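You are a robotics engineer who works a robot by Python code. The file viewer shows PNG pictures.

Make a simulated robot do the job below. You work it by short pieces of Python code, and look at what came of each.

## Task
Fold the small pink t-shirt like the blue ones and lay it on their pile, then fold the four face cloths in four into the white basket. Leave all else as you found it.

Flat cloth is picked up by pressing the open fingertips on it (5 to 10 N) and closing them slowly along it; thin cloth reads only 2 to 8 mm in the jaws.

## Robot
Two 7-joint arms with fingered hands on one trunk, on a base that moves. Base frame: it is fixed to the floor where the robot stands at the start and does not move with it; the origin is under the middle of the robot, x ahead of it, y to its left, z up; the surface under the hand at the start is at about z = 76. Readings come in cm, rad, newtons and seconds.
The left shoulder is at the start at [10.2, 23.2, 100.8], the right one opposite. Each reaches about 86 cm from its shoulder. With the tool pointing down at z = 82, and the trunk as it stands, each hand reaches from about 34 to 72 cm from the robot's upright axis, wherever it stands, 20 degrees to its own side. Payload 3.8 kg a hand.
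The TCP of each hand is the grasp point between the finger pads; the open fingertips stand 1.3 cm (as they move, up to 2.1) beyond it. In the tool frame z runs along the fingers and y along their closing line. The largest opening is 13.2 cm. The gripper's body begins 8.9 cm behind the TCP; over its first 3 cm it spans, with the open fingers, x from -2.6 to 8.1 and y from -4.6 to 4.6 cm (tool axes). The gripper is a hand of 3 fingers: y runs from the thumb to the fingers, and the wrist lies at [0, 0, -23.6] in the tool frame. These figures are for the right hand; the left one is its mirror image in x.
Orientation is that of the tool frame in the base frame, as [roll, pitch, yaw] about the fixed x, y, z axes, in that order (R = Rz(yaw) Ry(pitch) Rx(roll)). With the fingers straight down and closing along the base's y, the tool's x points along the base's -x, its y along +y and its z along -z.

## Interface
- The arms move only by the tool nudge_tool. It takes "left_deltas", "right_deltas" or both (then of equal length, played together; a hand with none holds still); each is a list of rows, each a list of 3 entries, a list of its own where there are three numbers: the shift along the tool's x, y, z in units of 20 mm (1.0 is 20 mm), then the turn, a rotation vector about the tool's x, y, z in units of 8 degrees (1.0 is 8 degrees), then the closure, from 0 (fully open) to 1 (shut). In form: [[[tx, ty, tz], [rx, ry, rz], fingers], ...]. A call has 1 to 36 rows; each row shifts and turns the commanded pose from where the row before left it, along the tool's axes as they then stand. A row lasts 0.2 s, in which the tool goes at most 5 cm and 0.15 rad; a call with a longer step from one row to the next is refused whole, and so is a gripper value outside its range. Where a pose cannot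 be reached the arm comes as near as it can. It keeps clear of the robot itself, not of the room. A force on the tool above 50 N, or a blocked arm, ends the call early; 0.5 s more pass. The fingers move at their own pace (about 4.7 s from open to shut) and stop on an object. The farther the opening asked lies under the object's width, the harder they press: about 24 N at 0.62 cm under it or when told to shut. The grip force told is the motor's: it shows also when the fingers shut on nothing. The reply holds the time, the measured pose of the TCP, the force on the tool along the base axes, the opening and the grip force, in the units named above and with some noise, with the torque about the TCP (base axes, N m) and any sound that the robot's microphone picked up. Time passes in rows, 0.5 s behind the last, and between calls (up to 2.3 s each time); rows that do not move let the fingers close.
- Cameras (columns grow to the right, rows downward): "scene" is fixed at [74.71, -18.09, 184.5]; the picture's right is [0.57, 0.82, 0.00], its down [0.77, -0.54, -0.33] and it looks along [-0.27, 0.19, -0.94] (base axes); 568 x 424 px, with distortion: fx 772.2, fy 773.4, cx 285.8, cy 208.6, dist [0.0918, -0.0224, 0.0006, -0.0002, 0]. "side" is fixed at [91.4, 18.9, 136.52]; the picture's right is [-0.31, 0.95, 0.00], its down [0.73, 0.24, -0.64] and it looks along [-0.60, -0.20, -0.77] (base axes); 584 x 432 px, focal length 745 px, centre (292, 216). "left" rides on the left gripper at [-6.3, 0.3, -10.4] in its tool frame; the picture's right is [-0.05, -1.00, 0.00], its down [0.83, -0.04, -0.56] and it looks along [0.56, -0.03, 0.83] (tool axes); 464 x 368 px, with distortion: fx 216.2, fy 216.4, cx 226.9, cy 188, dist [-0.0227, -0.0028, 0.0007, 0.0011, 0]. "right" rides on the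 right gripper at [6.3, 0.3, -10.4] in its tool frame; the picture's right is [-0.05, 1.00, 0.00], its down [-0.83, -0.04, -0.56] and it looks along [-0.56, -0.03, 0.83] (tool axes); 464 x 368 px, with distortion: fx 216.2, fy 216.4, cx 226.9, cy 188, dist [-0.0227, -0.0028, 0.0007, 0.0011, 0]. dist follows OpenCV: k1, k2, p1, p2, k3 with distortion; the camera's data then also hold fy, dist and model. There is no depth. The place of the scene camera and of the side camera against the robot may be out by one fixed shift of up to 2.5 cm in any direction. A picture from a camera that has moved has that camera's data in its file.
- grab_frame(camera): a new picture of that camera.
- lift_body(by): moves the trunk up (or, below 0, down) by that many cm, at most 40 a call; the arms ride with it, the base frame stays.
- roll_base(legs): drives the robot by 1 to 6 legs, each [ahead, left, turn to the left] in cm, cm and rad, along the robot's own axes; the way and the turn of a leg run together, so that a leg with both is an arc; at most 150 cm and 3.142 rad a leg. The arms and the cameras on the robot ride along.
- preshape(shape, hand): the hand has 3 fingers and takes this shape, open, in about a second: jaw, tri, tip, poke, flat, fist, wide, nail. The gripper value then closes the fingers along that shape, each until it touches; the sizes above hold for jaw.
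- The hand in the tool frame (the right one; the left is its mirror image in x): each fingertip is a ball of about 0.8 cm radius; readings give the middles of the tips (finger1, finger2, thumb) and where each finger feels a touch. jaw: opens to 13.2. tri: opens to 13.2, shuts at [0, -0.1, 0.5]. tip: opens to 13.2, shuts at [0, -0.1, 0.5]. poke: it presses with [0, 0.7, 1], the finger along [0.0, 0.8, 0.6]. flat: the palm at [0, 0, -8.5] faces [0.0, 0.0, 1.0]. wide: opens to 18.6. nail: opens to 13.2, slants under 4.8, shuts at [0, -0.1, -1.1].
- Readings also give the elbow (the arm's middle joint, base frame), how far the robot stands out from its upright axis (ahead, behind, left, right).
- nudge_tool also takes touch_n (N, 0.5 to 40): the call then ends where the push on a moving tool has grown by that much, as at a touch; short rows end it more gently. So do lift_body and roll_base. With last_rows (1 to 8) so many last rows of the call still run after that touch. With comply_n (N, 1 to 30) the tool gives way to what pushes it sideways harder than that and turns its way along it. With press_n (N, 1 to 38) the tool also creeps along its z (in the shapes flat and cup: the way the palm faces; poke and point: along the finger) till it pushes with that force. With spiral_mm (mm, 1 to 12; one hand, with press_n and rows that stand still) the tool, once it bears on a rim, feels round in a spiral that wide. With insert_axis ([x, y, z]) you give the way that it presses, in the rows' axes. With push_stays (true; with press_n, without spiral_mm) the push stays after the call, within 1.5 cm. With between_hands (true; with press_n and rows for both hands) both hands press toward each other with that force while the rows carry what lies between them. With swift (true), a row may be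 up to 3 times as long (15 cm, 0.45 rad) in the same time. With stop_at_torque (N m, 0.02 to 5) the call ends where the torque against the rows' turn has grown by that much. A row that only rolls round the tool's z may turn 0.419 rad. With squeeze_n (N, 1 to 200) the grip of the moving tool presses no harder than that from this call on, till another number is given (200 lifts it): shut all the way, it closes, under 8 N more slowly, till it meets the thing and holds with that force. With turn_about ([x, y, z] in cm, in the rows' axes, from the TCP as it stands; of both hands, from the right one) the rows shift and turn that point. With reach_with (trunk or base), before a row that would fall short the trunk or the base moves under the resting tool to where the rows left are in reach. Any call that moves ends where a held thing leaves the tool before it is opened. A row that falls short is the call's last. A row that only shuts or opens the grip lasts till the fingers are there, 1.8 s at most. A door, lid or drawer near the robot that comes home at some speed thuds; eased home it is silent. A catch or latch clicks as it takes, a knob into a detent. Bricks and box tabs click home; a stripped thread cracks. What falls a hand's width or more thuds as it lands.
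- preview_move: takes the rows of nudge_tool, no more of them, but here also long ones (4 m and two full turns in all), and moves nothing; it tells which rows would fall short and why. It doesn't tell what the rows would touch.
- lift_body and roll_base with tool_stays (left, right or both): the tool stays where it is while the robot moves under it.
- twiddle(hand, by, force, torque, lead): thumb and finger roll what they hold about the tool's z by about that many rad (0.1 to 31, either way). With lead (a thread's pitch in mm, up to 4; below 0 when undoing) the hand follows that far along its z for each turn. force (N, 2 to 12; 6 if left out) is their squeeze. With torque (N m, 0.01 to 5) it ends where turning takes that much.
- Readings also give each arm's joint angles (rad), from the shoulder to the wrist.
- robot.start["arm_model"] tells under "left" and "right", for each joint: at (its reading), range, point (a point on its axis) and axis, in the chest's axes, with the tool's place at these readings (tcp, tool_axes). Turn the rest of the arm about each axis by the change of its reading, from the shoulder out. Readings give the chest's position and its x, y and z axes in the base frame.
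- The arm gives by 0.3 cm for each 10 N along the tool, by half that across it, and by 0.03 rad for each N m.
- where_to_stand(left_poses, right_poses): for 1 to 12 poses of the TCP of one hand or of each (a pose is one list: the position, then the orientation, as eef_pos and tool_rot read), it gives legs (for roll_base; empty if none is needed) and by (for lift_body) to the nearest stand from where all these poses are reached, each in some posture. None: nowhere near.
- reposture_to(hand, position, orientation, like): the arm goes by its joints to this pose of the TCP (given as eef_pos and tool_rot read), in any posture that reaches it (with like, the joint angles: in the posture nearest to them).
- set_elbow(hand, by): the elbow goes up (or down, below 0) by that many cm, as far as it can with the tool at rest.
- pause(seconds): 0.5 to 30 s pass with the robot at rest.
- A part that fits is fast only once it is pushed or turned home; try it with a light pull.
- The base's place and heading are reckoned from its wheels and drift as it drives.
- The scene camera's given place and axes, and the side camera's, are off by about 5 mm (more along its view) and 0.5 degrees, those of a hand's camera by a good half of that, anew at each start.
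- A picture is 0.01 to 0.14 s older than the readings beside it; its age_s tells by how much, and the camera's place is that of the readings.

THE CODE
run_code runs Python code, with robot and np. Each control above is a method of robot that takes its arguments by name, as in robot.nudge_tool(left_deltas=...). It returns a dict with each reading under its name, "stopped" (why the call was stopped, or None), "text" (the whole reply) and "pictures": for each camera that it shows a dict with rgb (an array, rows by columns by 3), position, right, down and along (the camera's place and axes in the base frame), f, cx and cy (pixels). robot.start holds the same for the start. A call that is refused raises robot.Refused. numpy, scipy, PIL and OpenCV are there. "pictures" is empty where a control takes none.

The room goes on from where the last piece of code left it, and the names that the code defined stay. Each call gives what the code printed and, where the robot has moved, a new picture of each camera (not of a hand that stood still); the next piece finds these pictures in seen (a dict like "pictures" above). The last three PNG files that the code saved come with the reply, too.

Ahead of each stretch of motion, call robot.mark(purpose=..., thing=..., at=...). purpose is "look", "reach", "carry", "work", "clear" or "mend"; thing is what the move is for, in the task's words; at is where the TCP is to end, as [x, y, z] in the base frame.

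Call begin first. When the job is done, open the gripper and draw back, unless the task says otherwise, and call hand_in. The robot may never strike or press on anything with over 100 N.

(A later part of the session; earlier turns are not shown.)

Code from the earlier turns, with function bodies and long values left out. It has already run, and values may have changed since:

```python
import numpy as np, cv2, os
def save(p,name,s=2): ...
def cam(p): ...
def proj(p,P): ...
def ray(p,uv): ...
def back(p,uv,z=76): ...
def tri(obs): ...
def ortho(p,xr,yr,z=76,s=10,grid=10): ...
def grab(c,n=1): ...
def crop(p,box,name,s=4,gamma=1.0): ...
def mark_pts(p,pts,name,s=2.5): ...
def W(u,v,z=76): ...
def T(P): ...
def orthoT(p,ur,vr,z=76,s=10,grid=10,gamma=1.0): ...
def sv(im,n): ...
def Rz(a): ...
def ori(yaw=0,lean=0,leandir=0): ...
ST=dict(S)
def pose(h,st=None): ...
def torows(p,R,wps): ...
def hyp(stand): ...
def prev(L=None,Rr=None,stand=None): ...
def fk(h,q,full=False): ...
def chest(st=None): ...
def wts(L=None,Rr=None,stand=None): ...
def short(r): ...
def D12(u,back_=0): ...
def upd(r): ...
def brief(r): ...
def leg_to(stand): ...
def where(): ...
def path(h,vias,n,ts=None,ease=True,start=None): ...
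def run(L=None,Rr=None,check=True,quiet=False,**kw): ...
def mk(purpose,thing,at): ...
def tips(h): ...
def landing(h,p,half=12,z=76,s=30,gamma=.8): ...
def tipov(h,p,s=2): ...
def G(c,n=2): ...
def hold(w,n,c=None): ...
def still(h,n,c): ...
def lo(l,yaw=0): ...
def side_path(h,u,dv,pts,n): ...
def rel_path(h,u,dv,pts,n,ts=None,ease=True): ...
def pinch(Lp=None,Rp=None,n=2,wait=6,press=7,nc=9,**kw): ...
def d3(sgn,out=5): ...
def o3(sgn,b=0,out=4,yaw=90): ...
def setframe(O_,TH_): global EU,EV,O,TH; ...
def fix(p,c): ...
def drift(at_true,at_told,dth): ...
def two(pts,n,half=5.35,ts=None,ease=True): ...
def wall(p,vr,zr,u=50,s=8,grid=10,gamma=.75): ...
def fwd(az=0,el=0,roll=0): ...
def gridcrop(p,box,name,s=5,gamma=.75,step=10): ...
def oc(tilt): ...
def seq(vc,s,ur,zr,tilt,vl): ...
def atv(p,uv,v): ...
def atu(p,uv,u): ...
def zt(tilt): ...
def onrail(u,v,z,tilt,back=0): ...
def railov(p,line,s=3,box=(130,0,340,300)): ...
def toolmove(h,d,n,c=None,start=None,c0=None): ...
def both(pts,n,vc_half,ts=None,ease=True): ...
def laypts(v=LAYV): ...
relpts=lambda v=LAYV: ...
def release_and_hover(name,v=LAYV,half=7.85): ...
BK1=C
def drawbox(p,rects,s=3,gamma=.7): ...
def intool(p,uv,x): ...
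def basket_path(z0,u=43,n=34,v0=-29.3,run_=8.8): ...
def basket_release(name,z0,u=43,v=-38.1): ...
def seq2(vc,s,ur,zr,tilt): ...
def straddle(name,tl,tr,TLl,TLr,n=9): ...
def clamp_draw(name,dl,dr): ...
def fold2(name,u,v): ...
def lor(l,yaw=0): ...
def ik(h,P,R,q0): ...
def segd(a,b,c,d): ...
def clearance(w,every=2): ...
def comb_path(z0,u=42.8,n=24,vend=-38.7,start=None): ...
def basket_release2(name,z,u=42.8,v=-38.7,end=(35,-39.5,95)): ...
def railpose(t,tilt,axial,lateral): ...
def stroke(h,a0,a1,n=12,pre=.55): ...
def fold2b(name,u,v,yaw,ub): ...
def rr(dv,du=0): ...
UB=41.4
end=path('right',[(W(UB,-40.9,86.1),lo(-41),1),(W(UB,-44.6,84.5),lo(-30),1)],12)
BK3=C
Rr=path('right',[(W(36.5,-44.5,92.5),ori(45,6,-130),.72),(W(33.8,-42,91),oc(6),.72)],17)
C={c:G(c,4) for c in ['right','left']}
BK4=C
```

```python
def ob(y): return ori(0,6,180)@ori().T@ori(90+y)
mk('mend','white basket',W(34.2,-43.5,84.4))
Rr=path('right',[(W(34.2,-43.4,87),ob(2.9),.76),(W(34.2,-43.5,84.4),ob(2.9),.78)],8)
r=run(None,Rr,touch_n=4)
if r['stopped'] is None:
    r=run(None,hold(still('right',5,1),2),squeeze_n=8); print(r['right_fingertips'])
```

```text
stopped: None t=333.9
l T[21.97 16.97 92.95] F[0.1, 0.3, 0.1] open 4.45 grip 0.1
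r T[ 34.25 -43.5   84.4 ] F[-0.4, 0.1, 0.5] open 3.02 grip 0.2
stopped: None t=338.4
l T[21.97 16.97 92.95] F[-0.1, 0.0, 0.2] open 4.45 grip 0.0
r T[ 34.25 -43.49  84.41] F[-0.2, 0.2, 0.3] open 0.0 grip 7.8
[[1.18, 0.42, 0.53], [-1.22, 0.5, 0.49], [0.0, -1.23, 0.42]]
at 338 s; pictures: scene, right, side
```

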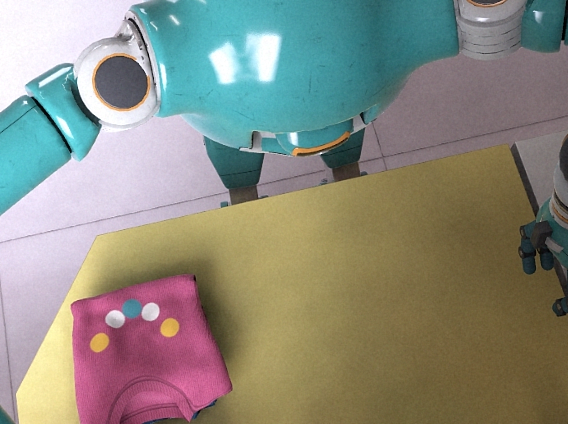

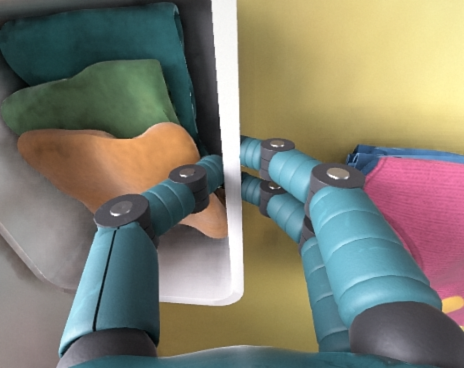

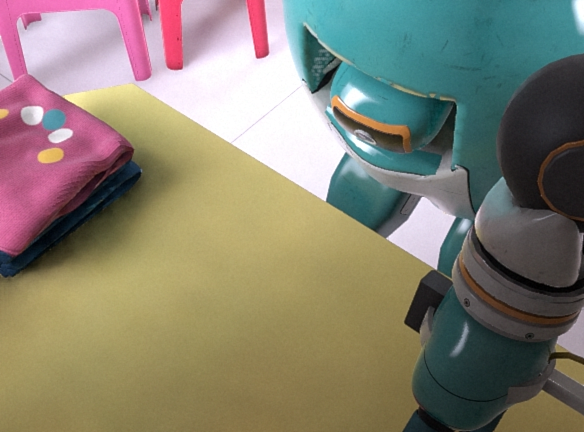

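```python
mk('mend','white basket',W(33.8,-37.6,84.45))
r=run(None,path('right',[(W(33.8,-37.6,84.45),ob(-.4),1)],10),touch_n=10)
mk('clear','white basket',W(32,-37,93))
w=still('right',6,.72); w+=path('right',[(W(33.6,-37.6,88),ob(0),.72),(W(32,-37.5,93),oc(12),.72)],8,start=w[-1][:2]); w=[(p,R,c if i<6 else .72) for i,(p,R,c) in enumerate(w)]
r=run(None,w)
C={c:G(c,4) for c in ['right','left']}; BK5=C
sv(orthoT(C['right'],(20,56),(-52,-18),z=84.8,s=22,grid=2,gamma=.8),'a.png')
sv(np.hstack([drawbox(BK1['left'],rr(0),s=5)[1250:1840,1050:1700],drawbox(C['left'],rr(0),s=5)[1250:1840,1050:1700]]),'b.png')
```

```text
stopped: None t=341.3
l T[21.97 16.97 92.95] F[-0.1, 0.0, 0.2] open 4.45 grip 0.0
r T[ 33.77 -37.56  84.4 ] F[-0.2, -0.2, 0.3] open 0.03 grip 7.7
stopped: None t=345.9
l T[21.95 16.97 92.95] F[-0.2, -0.1, 0.2] open 4.45 grip 0.1
r T[ 32.02 -37.53  93.06] F[-0.4, 0.3, 0.4] open 3.76 grip 0.1
at 346 s; pictures: scene, right, side, a.png, b.png
```

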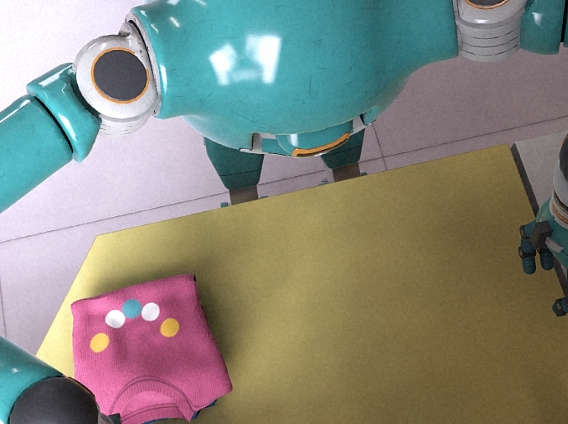

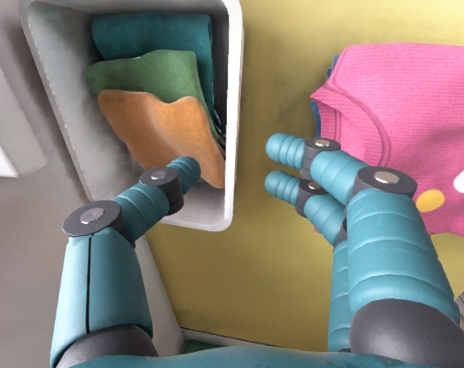

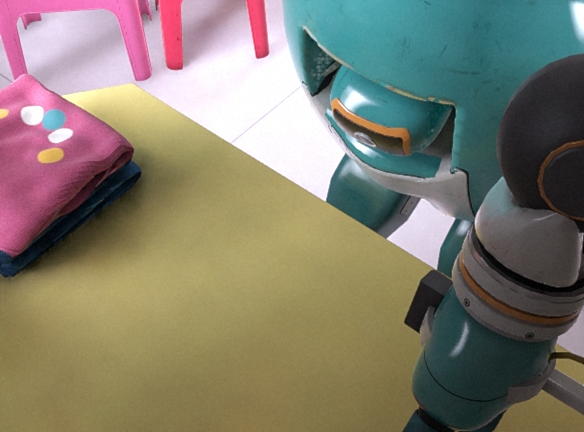

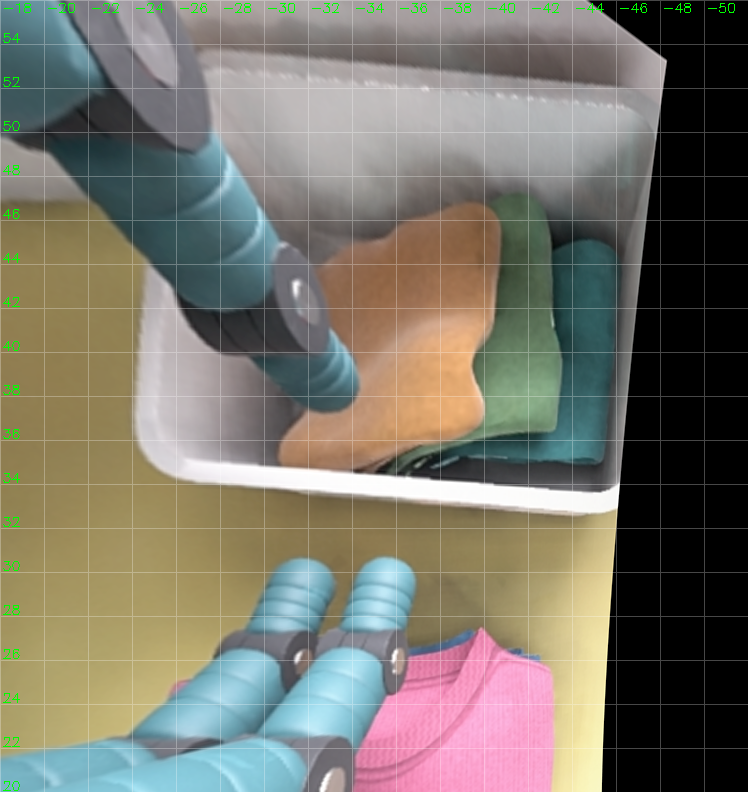

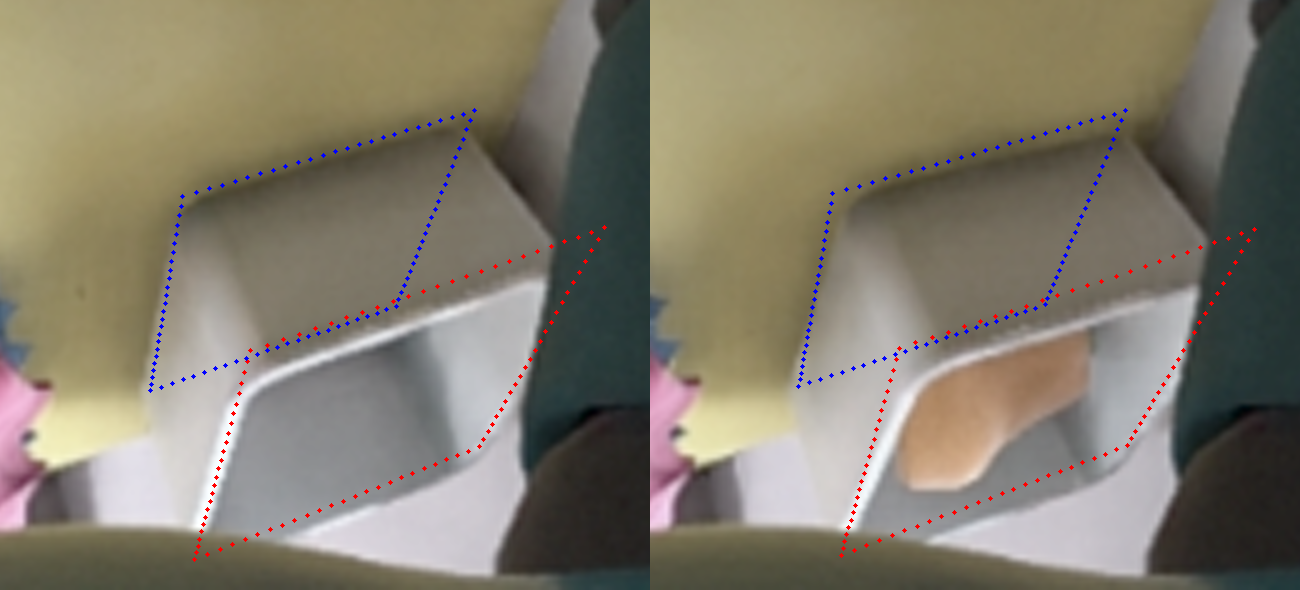

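```python
gridcrop(BK5['right'],(60,0,260,240),'a.png',4.5,.75); gridcrop(BK5['left'],(235,295,330,368),'b.png',10,.75); gridcrop(BK4['right'],(40,0,260,240),'c.png',4,.75)
for nm,a,b in [('near crease corner',(192,98),(268,347)),('far crease corner',(100,93),(296,329))]:
    X,e=tri([(BK5['right'],a),(BK5['left'],b)]); print(nm,T(X),e)
for nm,a,b in [('near crease',(184,87),(224,95)),('far crease',(75,100),(237,206)),('near left',(232,188),(333,50)),('green near',(177,40),(179,113)),('teal near',(188,0),(146,103))]:
    X,e=tri([(BK4['right'],a),(BK3['right'],b)]); print(nm,T(X),e)
```

```text
near crease corner [ 37.59 -39.73  85.16] [0.58, 0.58]
far crease corner [ 47.52 -40.22  83.51] [0.15, 0.15]
near crease [ 36.76 -46.11  88.13] [0.16, 0.16]
far crease [ 50.19 -44.22  81.15] [0.12, 0.12]
near left [ 35.42 -31.24  76.11] [0.32, 0.32]
green near [ 39.92 -48.82  77.72] [0.23, 0.23]
teal near [ 38.96 -52.02  75.74] [0.27, 0.27]
at 346 s; pictures: a.png, b.png, c.png
```

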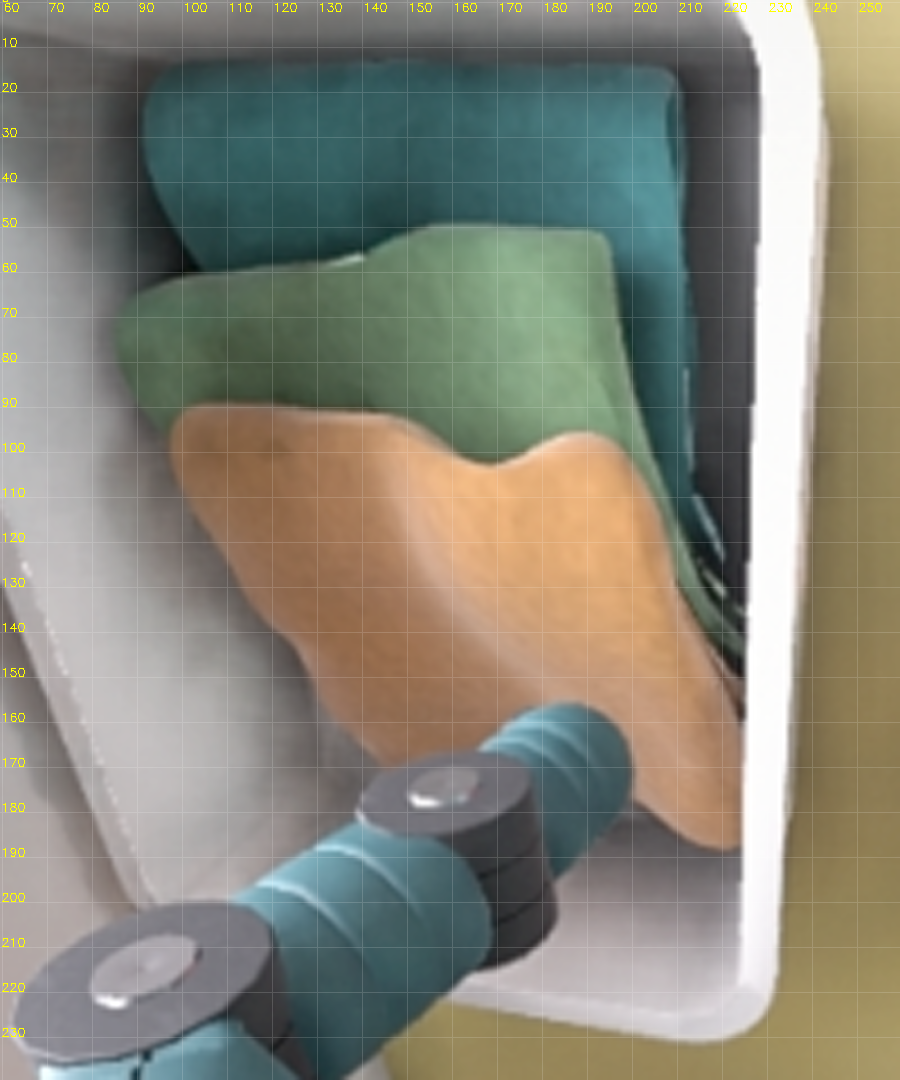

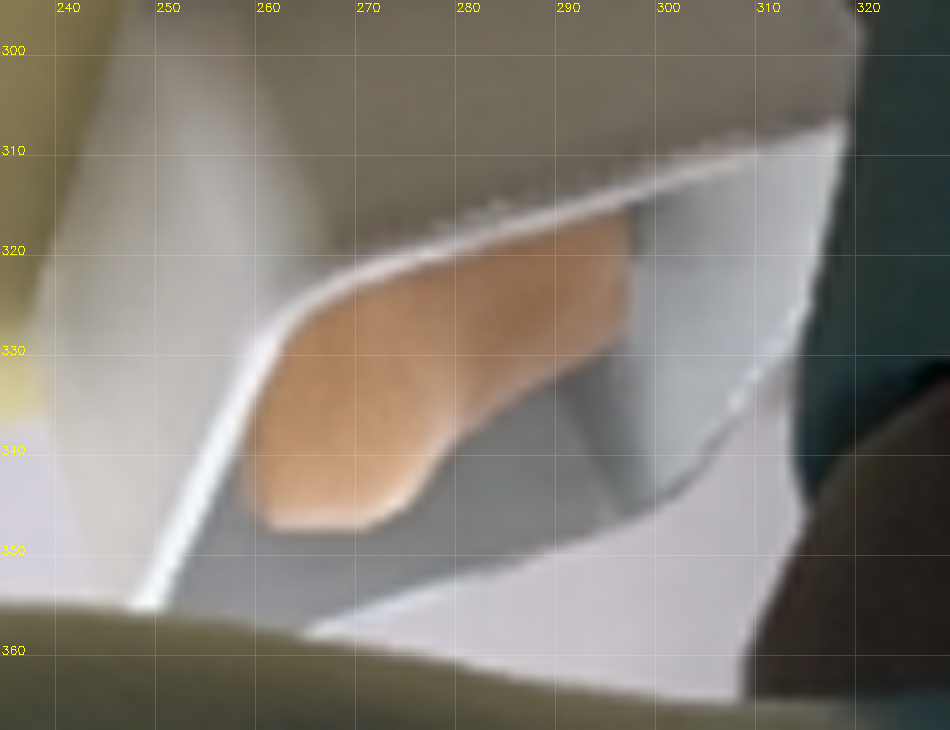

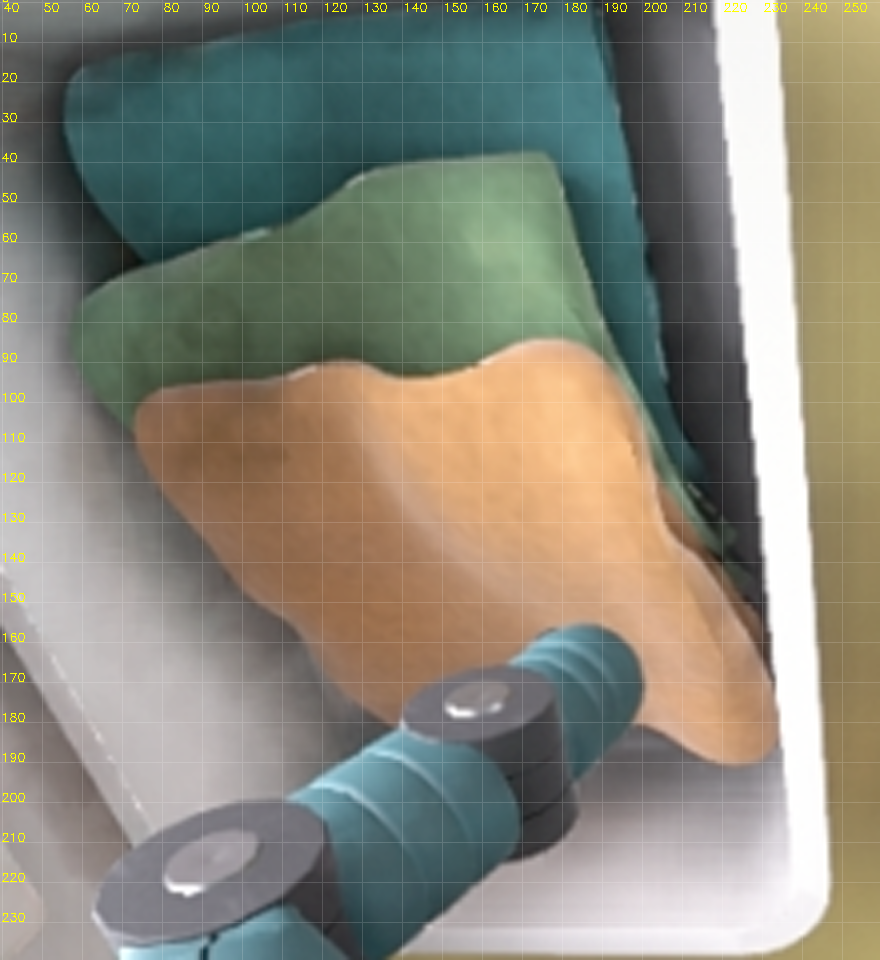

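```python
C={c:G(c,4) for c in ['scene','side','right','left']}
sv(np.hstack([cv2.resize(C['scene']['rgb'],None,fx=1.6,fy=1.6,interpolation=cv2.INTER_CUBIC)[:676],cv2.resize(C['side']['rgb'],None,fx=1.6,fy=1.6,interpolation=cv2.INTER_CUBIC)[:676]]),'a.png')
crop(C['right'],(0,0,464,368),'b.png',2.4,.75)
crop(C['left'],(0,0,464,368),'c.png',2.0,.75)
```

```text
at 346 s; pictures: a.png, b.png, c.png
```

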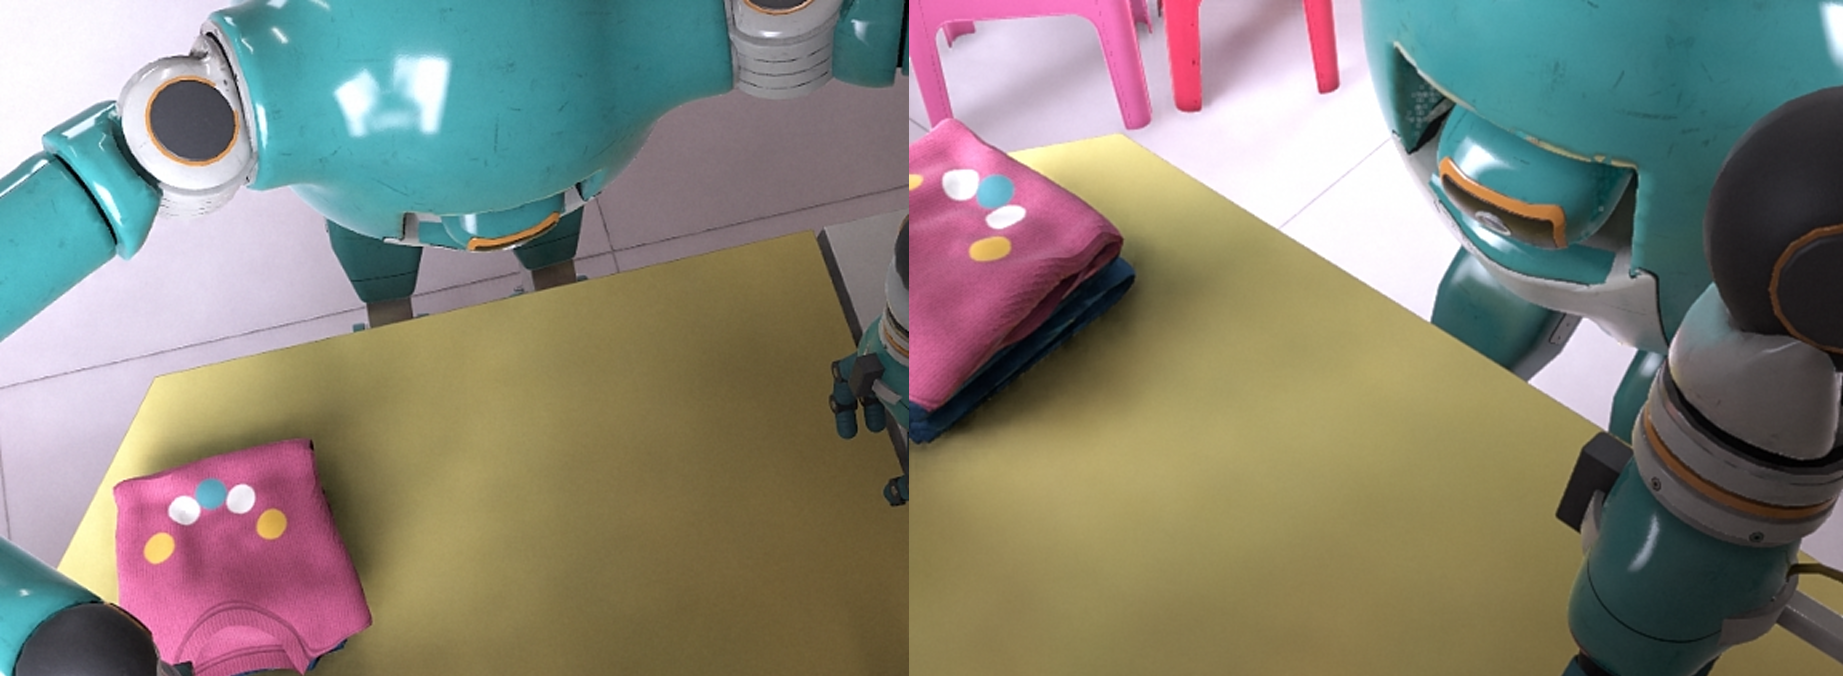

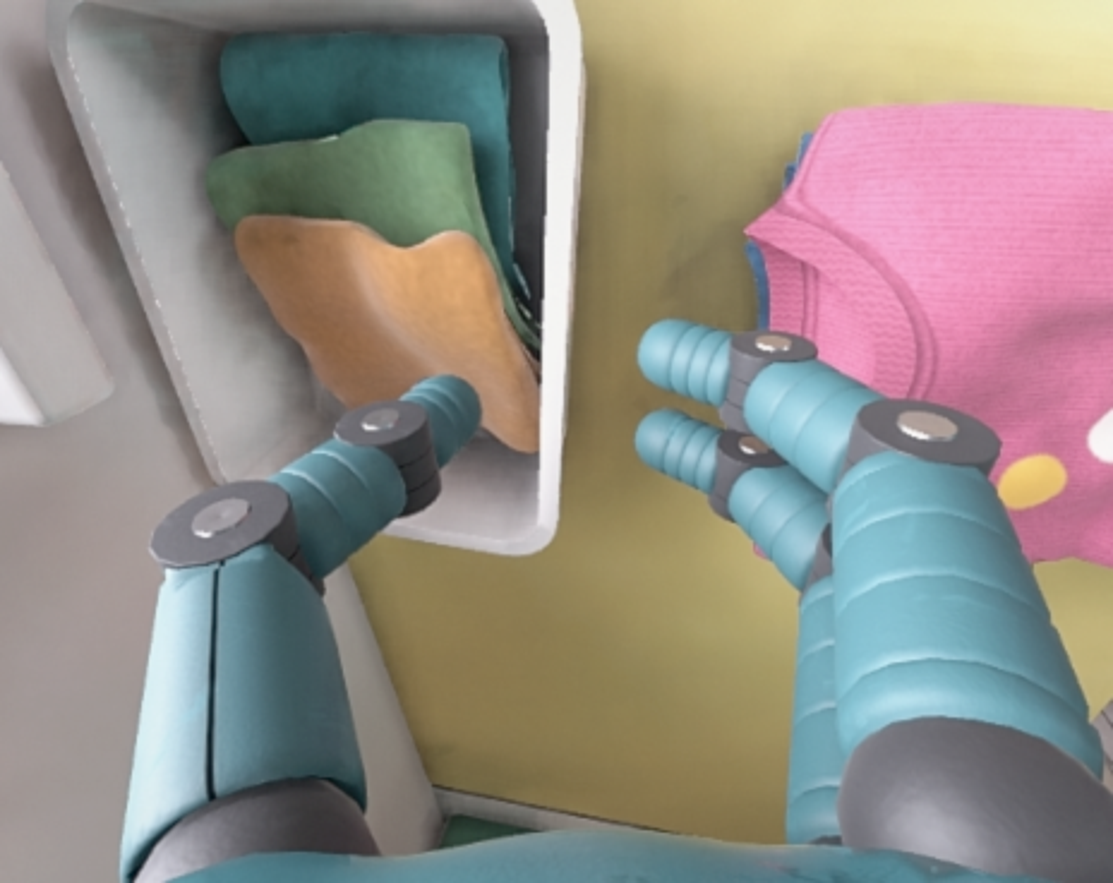

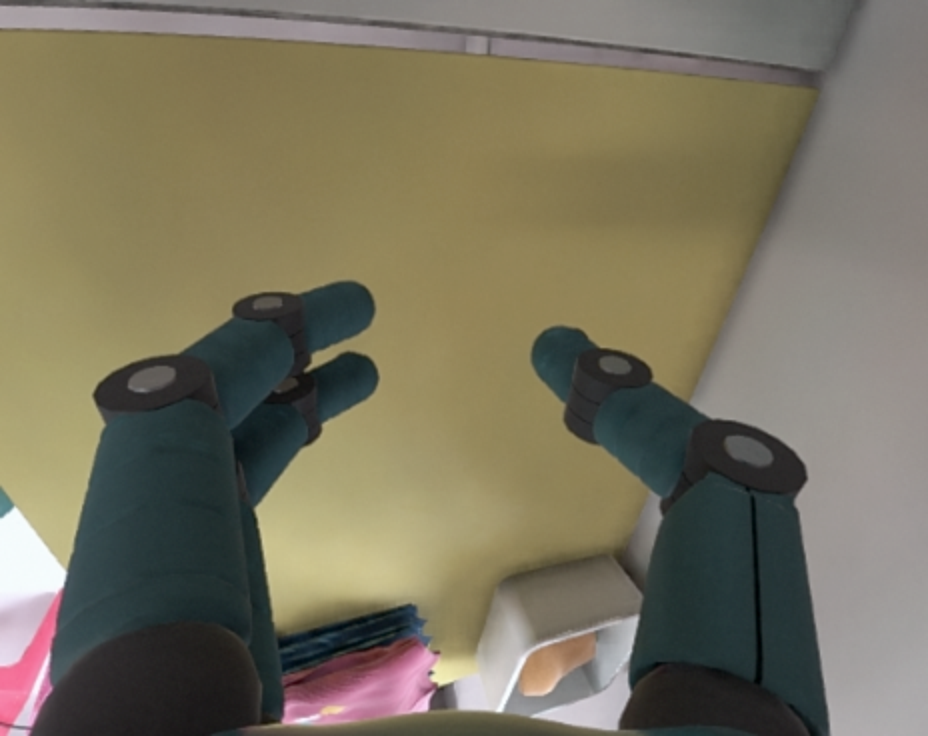

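```python
VB=-18.7; HB=7.8
pl=onrail(47.45,VB+HB,127.5,45,7); pr=onrail(47.45,VB-HB,127.5,45,7)
print(T(pl),T(pr))
L=path('left',[(W(26,-8,100),oc(33),.66)],14); Rr=path('right',[(W(26.5,-28,100),oc(33),.66)],14)
print(short(prev(L,Rr)))
mk('reach','beige face cloth',pr)
run(L,Rr)
r=upd(robot.lift_body(by=16)); brief(r)
L=path('left',[(W(31,VB+HB+1,126),oc(41),.66),(pl,oc(45),.66)],16); Rr=path('right',[(W(31,VB-HB-.5,126),oc(41),.66),(pr,oc(45),.66)],16)
print(short(prev(L,Rr)))
r=run(L,Rr)
C={c:G(c,3) for c in ['left','right']}
tl=(47.45,VB+HB,127.5); tr=(47.45,VB-HB,127.5)
sv(np.hstack([railov(C['left'],(tl,tr),box=(100,0,400,330)),railov(C['right'],(tl,tr),box=(70,0,370,330))]),'a.png')
```

```text
[ 42.29 -10.9  132.66] [ 42.29 -26.5  132.66]
[('l', 'None'), ('r', 'None')]
stopped: None t=349.1
l T[ 26.03  -8.   100.02] F[-0.2, 0.1, 0.3] open 4.45 grip 0.1
r T[ 26.54 -28.03 100.02] F[-1.5, 1.0, 1.7] open 4.46 grip 0.1
stopped: None t=351.6
l T[ 26.25  -7.99 115.68] F[0.1, -0.1, 0.1] open 4.45 grip 0.0
r T[ 26.76 -27.99 115.69] F[-1.6, 1.1, 1.4] open 4.46 grip 0.2
[('l', 'None'), ('r', 'None')]
stopped: None t=355.3
l T[ 41.97 -11.02 132.93] F[-0.4, 0.0, 0.4] open 4.45 grip 0.1
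r T[ 41.9  -26.57 133.04] F[-2.4, 1.5, 2.7] open 4.46 grip 0.1
at 355 s; pictures: scene, right, left, side, a.png
```

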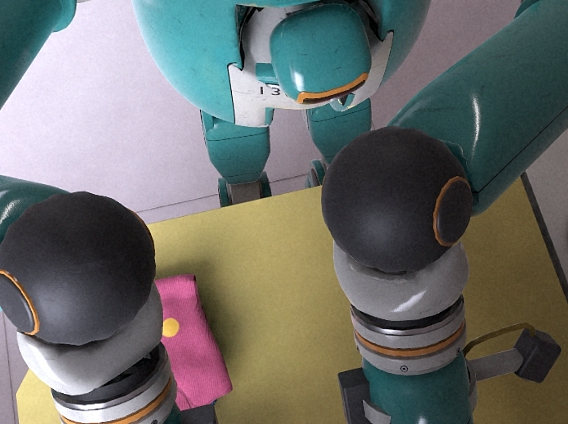

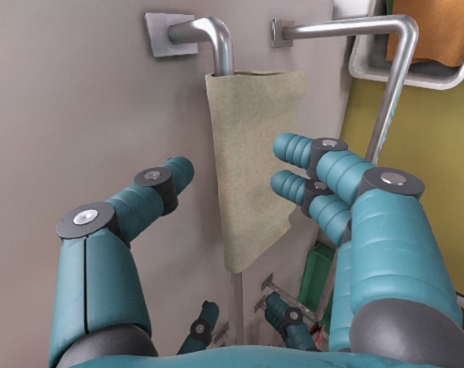

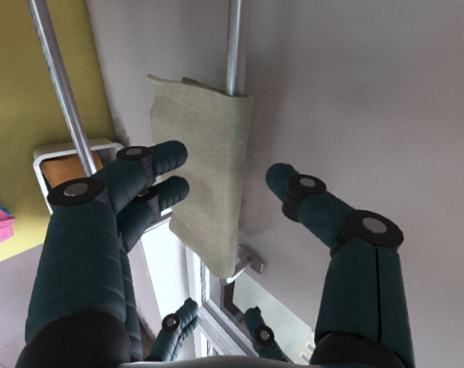

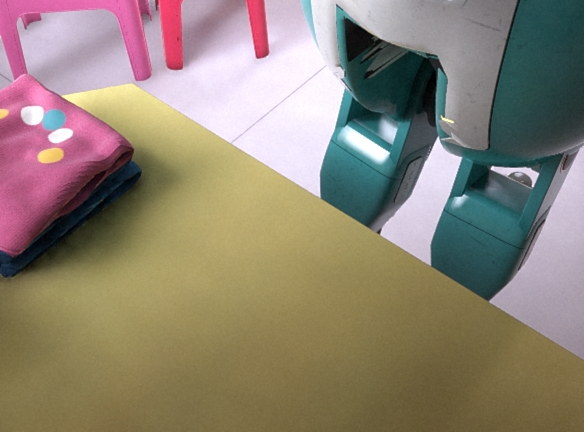

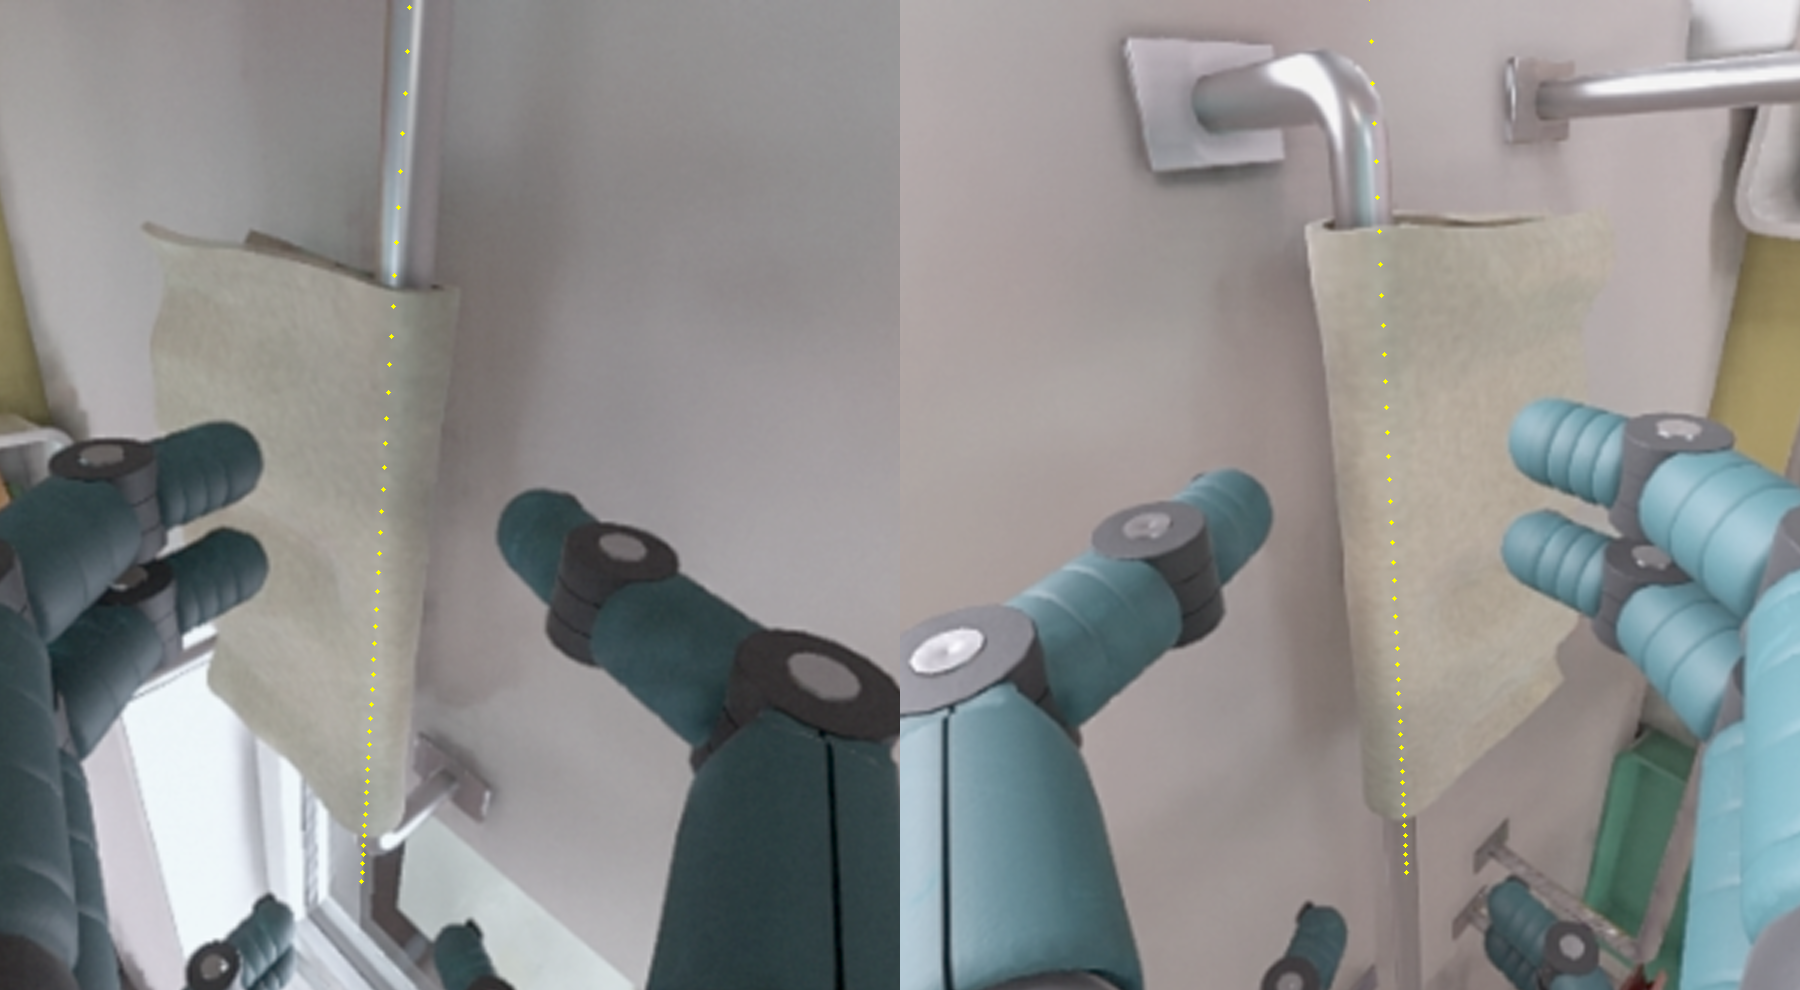

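```python
C0=C
gridcrop(C['left'],(135,0,275,120),'a.png',7)
gridcrop(C['right'],(190,0,330,120),'b.png',7)
for nm,p,uv,u in (('Lfront',C['left'],(148,75),46.4),('Lback',C['left'],(183,77),48.2),('Rfront',C['right'],(305,70.5),46.4),('Rback',C['right'],(285,72),48.2)):
    print(nm,[atu(p,uv,u+d) for d in(-.7,0,.7)])
print(tri([(C['left'],(148,75)),(C['right'],(290,226))]) , T(tri([(C['left'],(148,75)),(C['right'],(290,226))])[0]))
print(tri([(C['left'],(170,227)),(C['right'],(305,70.5))]) , T(tri([(C['left'],(170,227)),(C['right'],(305,70.5))])[0]))
for t in (45,50):
    L=path('left',[(onrail(47.7,VB+HB,127.7,t),oc(t),.7)],9); Rr=path('right',[(onrail(47.8,VB-HB,127.8,t),oc(t),.7)],9)
    print(t,short(prev(L,Rr)))
print(ST['left_joint angles'],ST['right_joint angles'])
```

```text
Lfront [array([ 45.7 ,  -7.57, 117.69]), array([ 46.4 ,  -7.74, 116.32]), array([ 47.1 ,  -7.91, 114.96])]
Lback [array([ 47.5 ,  -7.48, 121.07]), array([ 48.2 ,  -7.62, 120.07]), array([ 48.9 ,  -7.76, 119.07])]
Rfront [array([ 45.7 , -30.05, 119.07]), array([ 46.4 , -29.9 , 117.74]), array([ 47.1 , -29.75, 116.42])]
Rback [array([ 47.5 , -29.92, 119.67]), array([ 48.2 , -29.78, 118.56]), array([ 48.9 , -29.64, 117.45])]
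(array([ 87.48, -10.19, 116.48]), [0.04, 0.04]) [ 46.27  -7.72 116.48]
(array([ 80.14, -30.98, 116.37]), [0.21, 0.21]) [ 46.88 -29.75 116.37]
45 [('l', 'None'), ('r', 'None')]
50 [('l', 'None'), ('r', 'None')]
[2.22, 0.339, -1.178, 0.744, -1.897, 1.503, 0.874] [1.861, 0.937, -0.824, 1.302, 1.161, -1.63, -2.457]
at 355 s; pictures: scene, side, a.png, b.png
```

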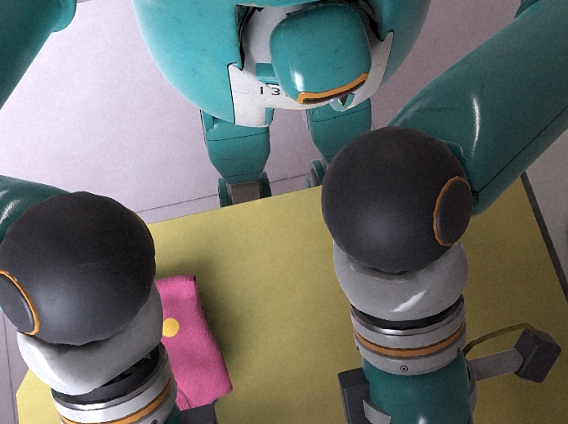

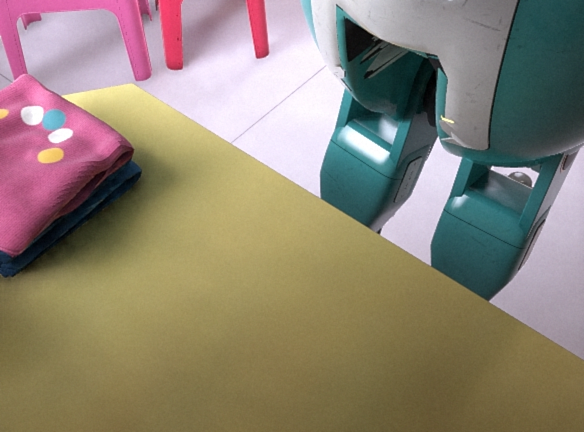

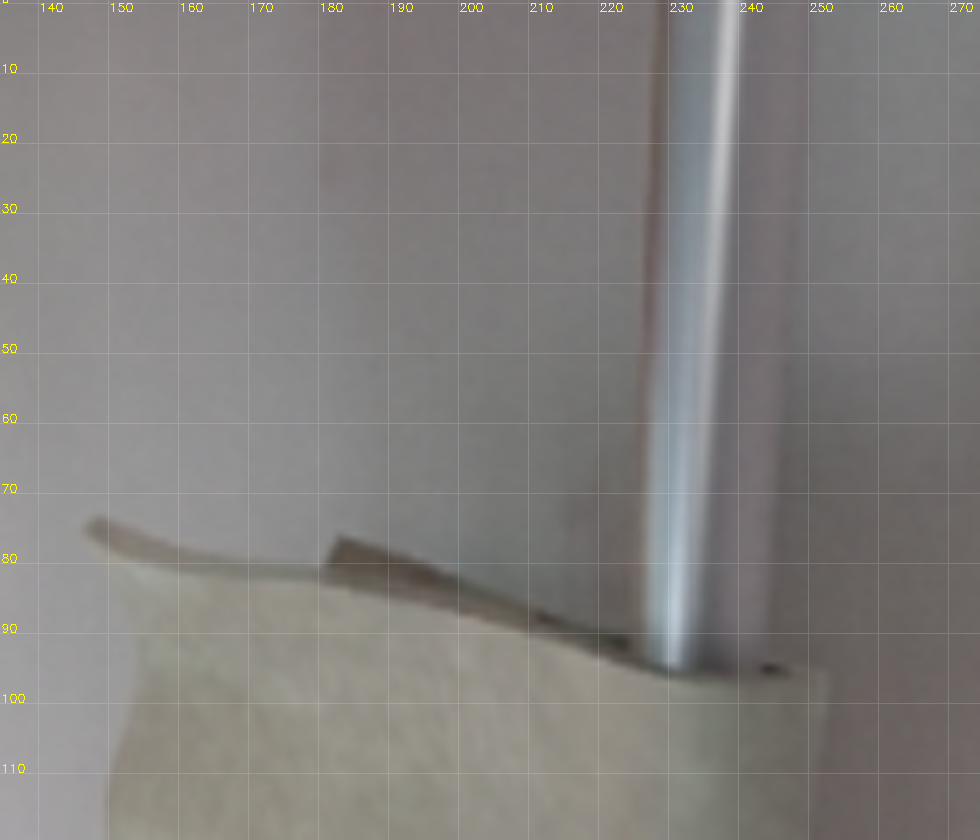

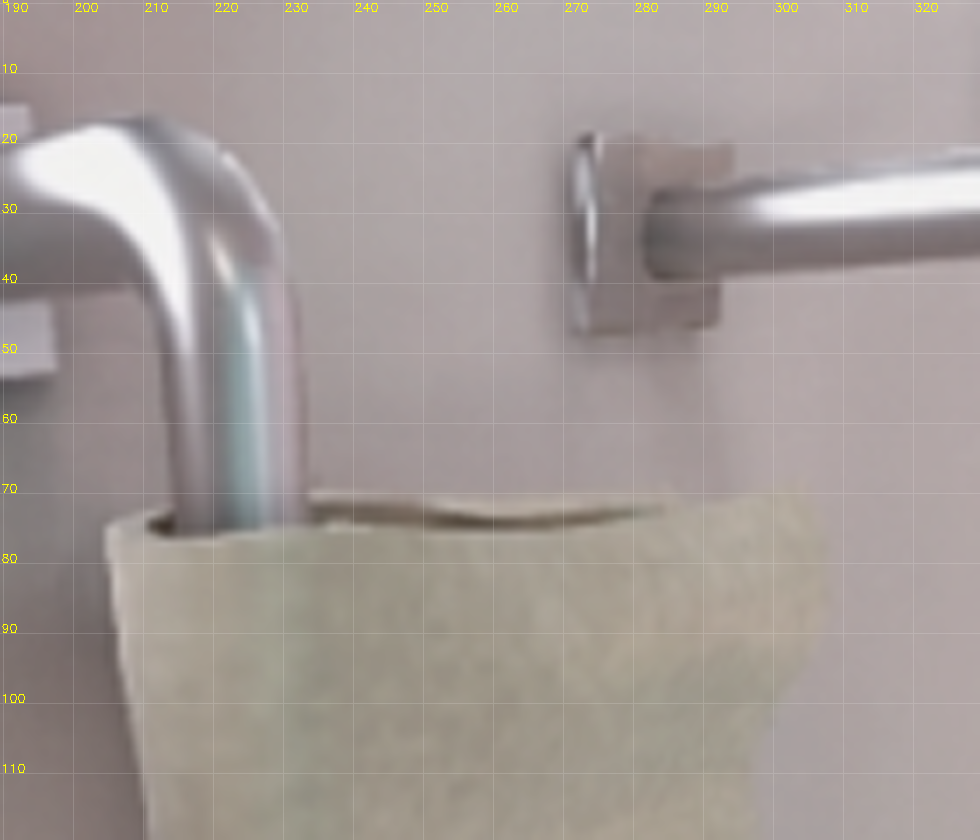

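```python
a=tri([(C['left'],(236,96.5)),(C['right'],(234.5,273.3))]); b=tri([(C['left'],(222.5,278.5)),(C['right'],(223,76.5))])
print(T(a[0]),a[1],T(b[0]),b[1])
for h,uv in(('left',(235.3,90)),('right',(223.3,68))):
    print(h,[atu(C[h],uv,u) for u in(47.4,47.7,48)])
```

```text
[ 46.68  -7.88 128.79] [0.03, 0.03] [ 46.94 -30.55 128.45] [0.13, 0.13]
left [array([ 47.4 ,  -7.62, 127.98]), array([ 47.7 ,  -7.68, 127.7 ]), array([ 48.  ,  -7.74, 127.43])]
right [array([ 47.4 , -31.06, 128.12]), array([ 47.7 , -31.02, 127.84]), array([ 48.  , -30.99, 127.55])]
at 355 s; pictures: none, as the robot has not moved
```

```python
VB=-19.0
tl=(47.55,VB+HB,127.85); tr=(47.7,VB-HB,127.8)
C=straddle('beige face cloth',tl,tr,45,45)
r=upd(robot.pause(seconds=.5)) if False else None
print(T(onrail(*tl,45)),T(onrail(*tr,45)))
for h in('left','right'): print(h,T(C[h]['position']),[T(t) for t in tips(h)])
```

```text
stopped: None t=357.5
l T[ 47.38 -11.16 128.07] F[-0.3, 0.4, -0.2] open 4.0 grip 0.2
r T[ 47.52 -26.87 128.03] F[-2.1, 1.4, 2.2] open 3.93 grip 0.0
[ 47.34 -11.2  128.06] [ 47.49 -26.8  128.01]
left [ 39.69  -4.86 135.12] [array([ 45.75,  -9.98, 125.81]), array([ 45.78, -12.31, 125.73]), array([ 49.68, -11.23, 129.76])]
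right [ 40.08 -32.72 135.59] [array([ 45.87, -28.14, 125.68]), array([ 45.83, -25.72, 125.7 ]), array([ 49.9 , -26.86, 129.81])]
at 357 s; pictures: scene, right, left, side, a.png
```

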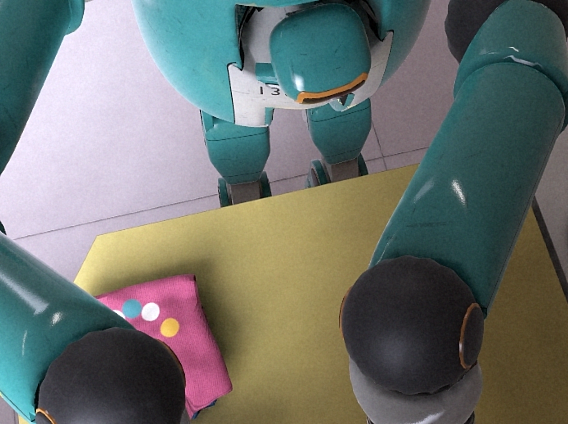

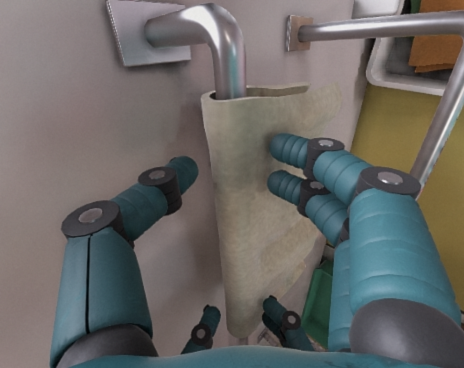

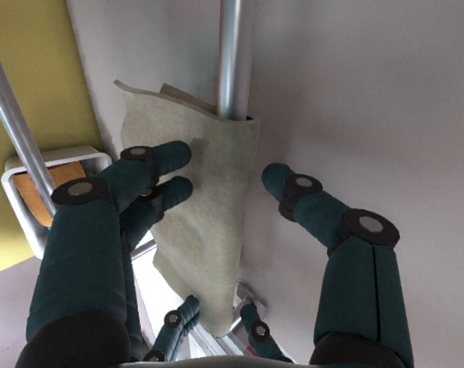

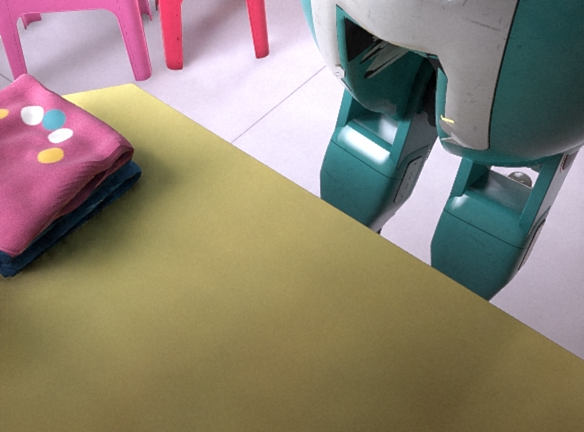

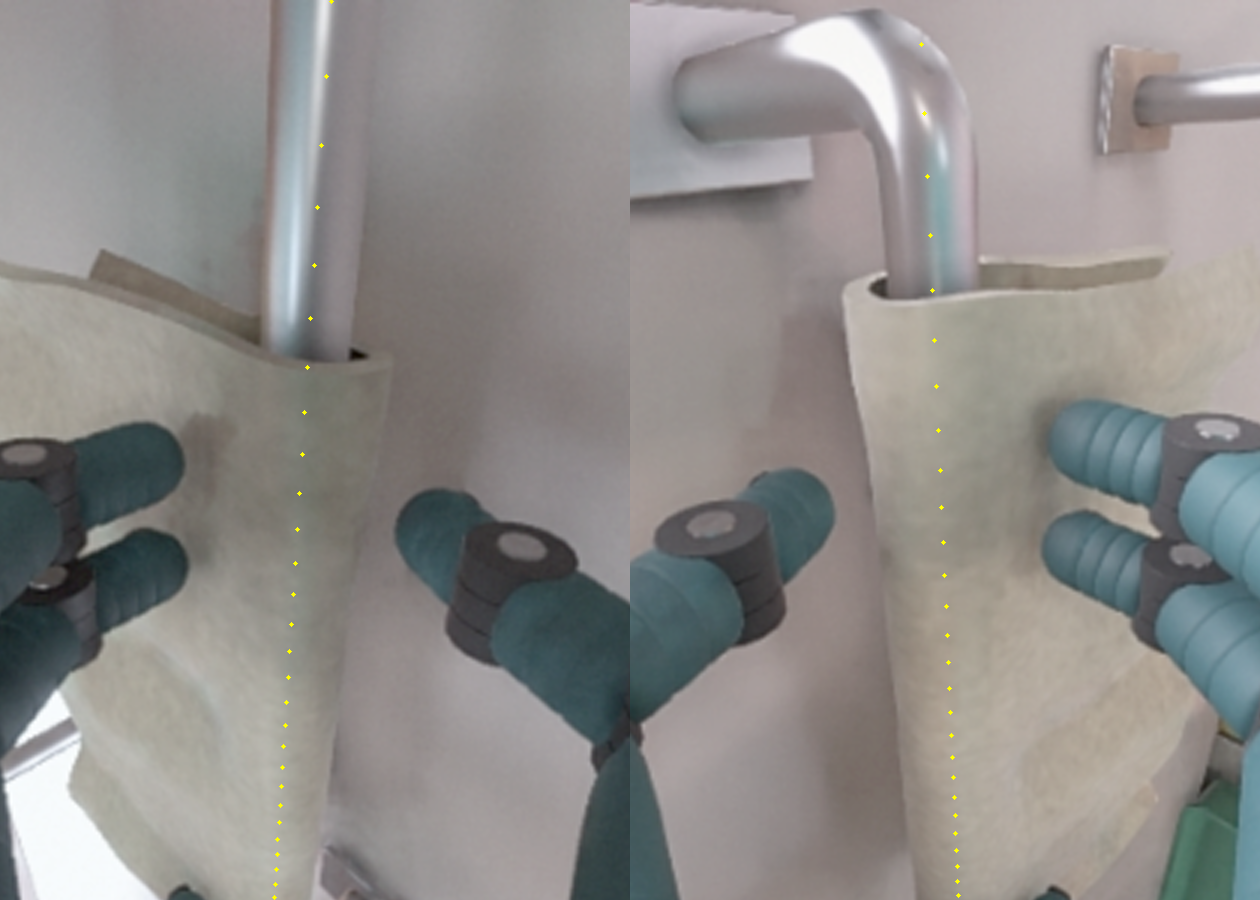

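```python
for nm,o in (('Rback',[(C0['right'],(285,72)),(C['right'],(308.3,86.7))]),('Rfront',[(C0['right'],(305,70.5)),(C['right'],(340,84))]),('Lback',[(C0['left'],(183,77)),(C['left'],(164,83.5))]),('Lfront',[(C0['left'],(148,75)),(C['left'],(114,81))])):
    a=tri(o); print(nm,T(a[0]),a[1])
r=clamp_draw('beige face cloth',-0.1,0.0)
C={c:G(c,2) for c in ['left','right']}
sv(np.hstack([railov(C['left'],(tl,tr),box=(90,0,340,300)),railov(C['right'],(tl,tr),box=(130,0,380,300))]),'a.png')
```

```text
Rback [ 49.08 -29.59 117.18] [0.02, 0.02]
Rfront [ 46.5  -29.94 117.52] [0.06, 0.06]
Lback [ 50.27  -8.   117.09] [0.05, 0.05]
Lfront [ 46.51  -7.71 116.08] [0.06, 0.06]
stopped: None t=360.6
l T[ 47.23 -11.22 128.38] F[-3.6, 1.8, 4.9] open 1.68 grip 8.5
r T[ 47.45 -26.84 127.99] F[-3.5, 1.6, 4.2] open 1.72 grip 8.4
stopped: None t=364.4
l T[ 45.69 -11.15 129.93] F[0.2, -0.2, 0.2] open 0.88 grip 7.7
r T[ 45.8  -26.82 129.77] F[-2.4, 1.2, 1.8] open 0.75 grip 7.8
at 364 s; pictures: scene, right, left, side, a.png
```

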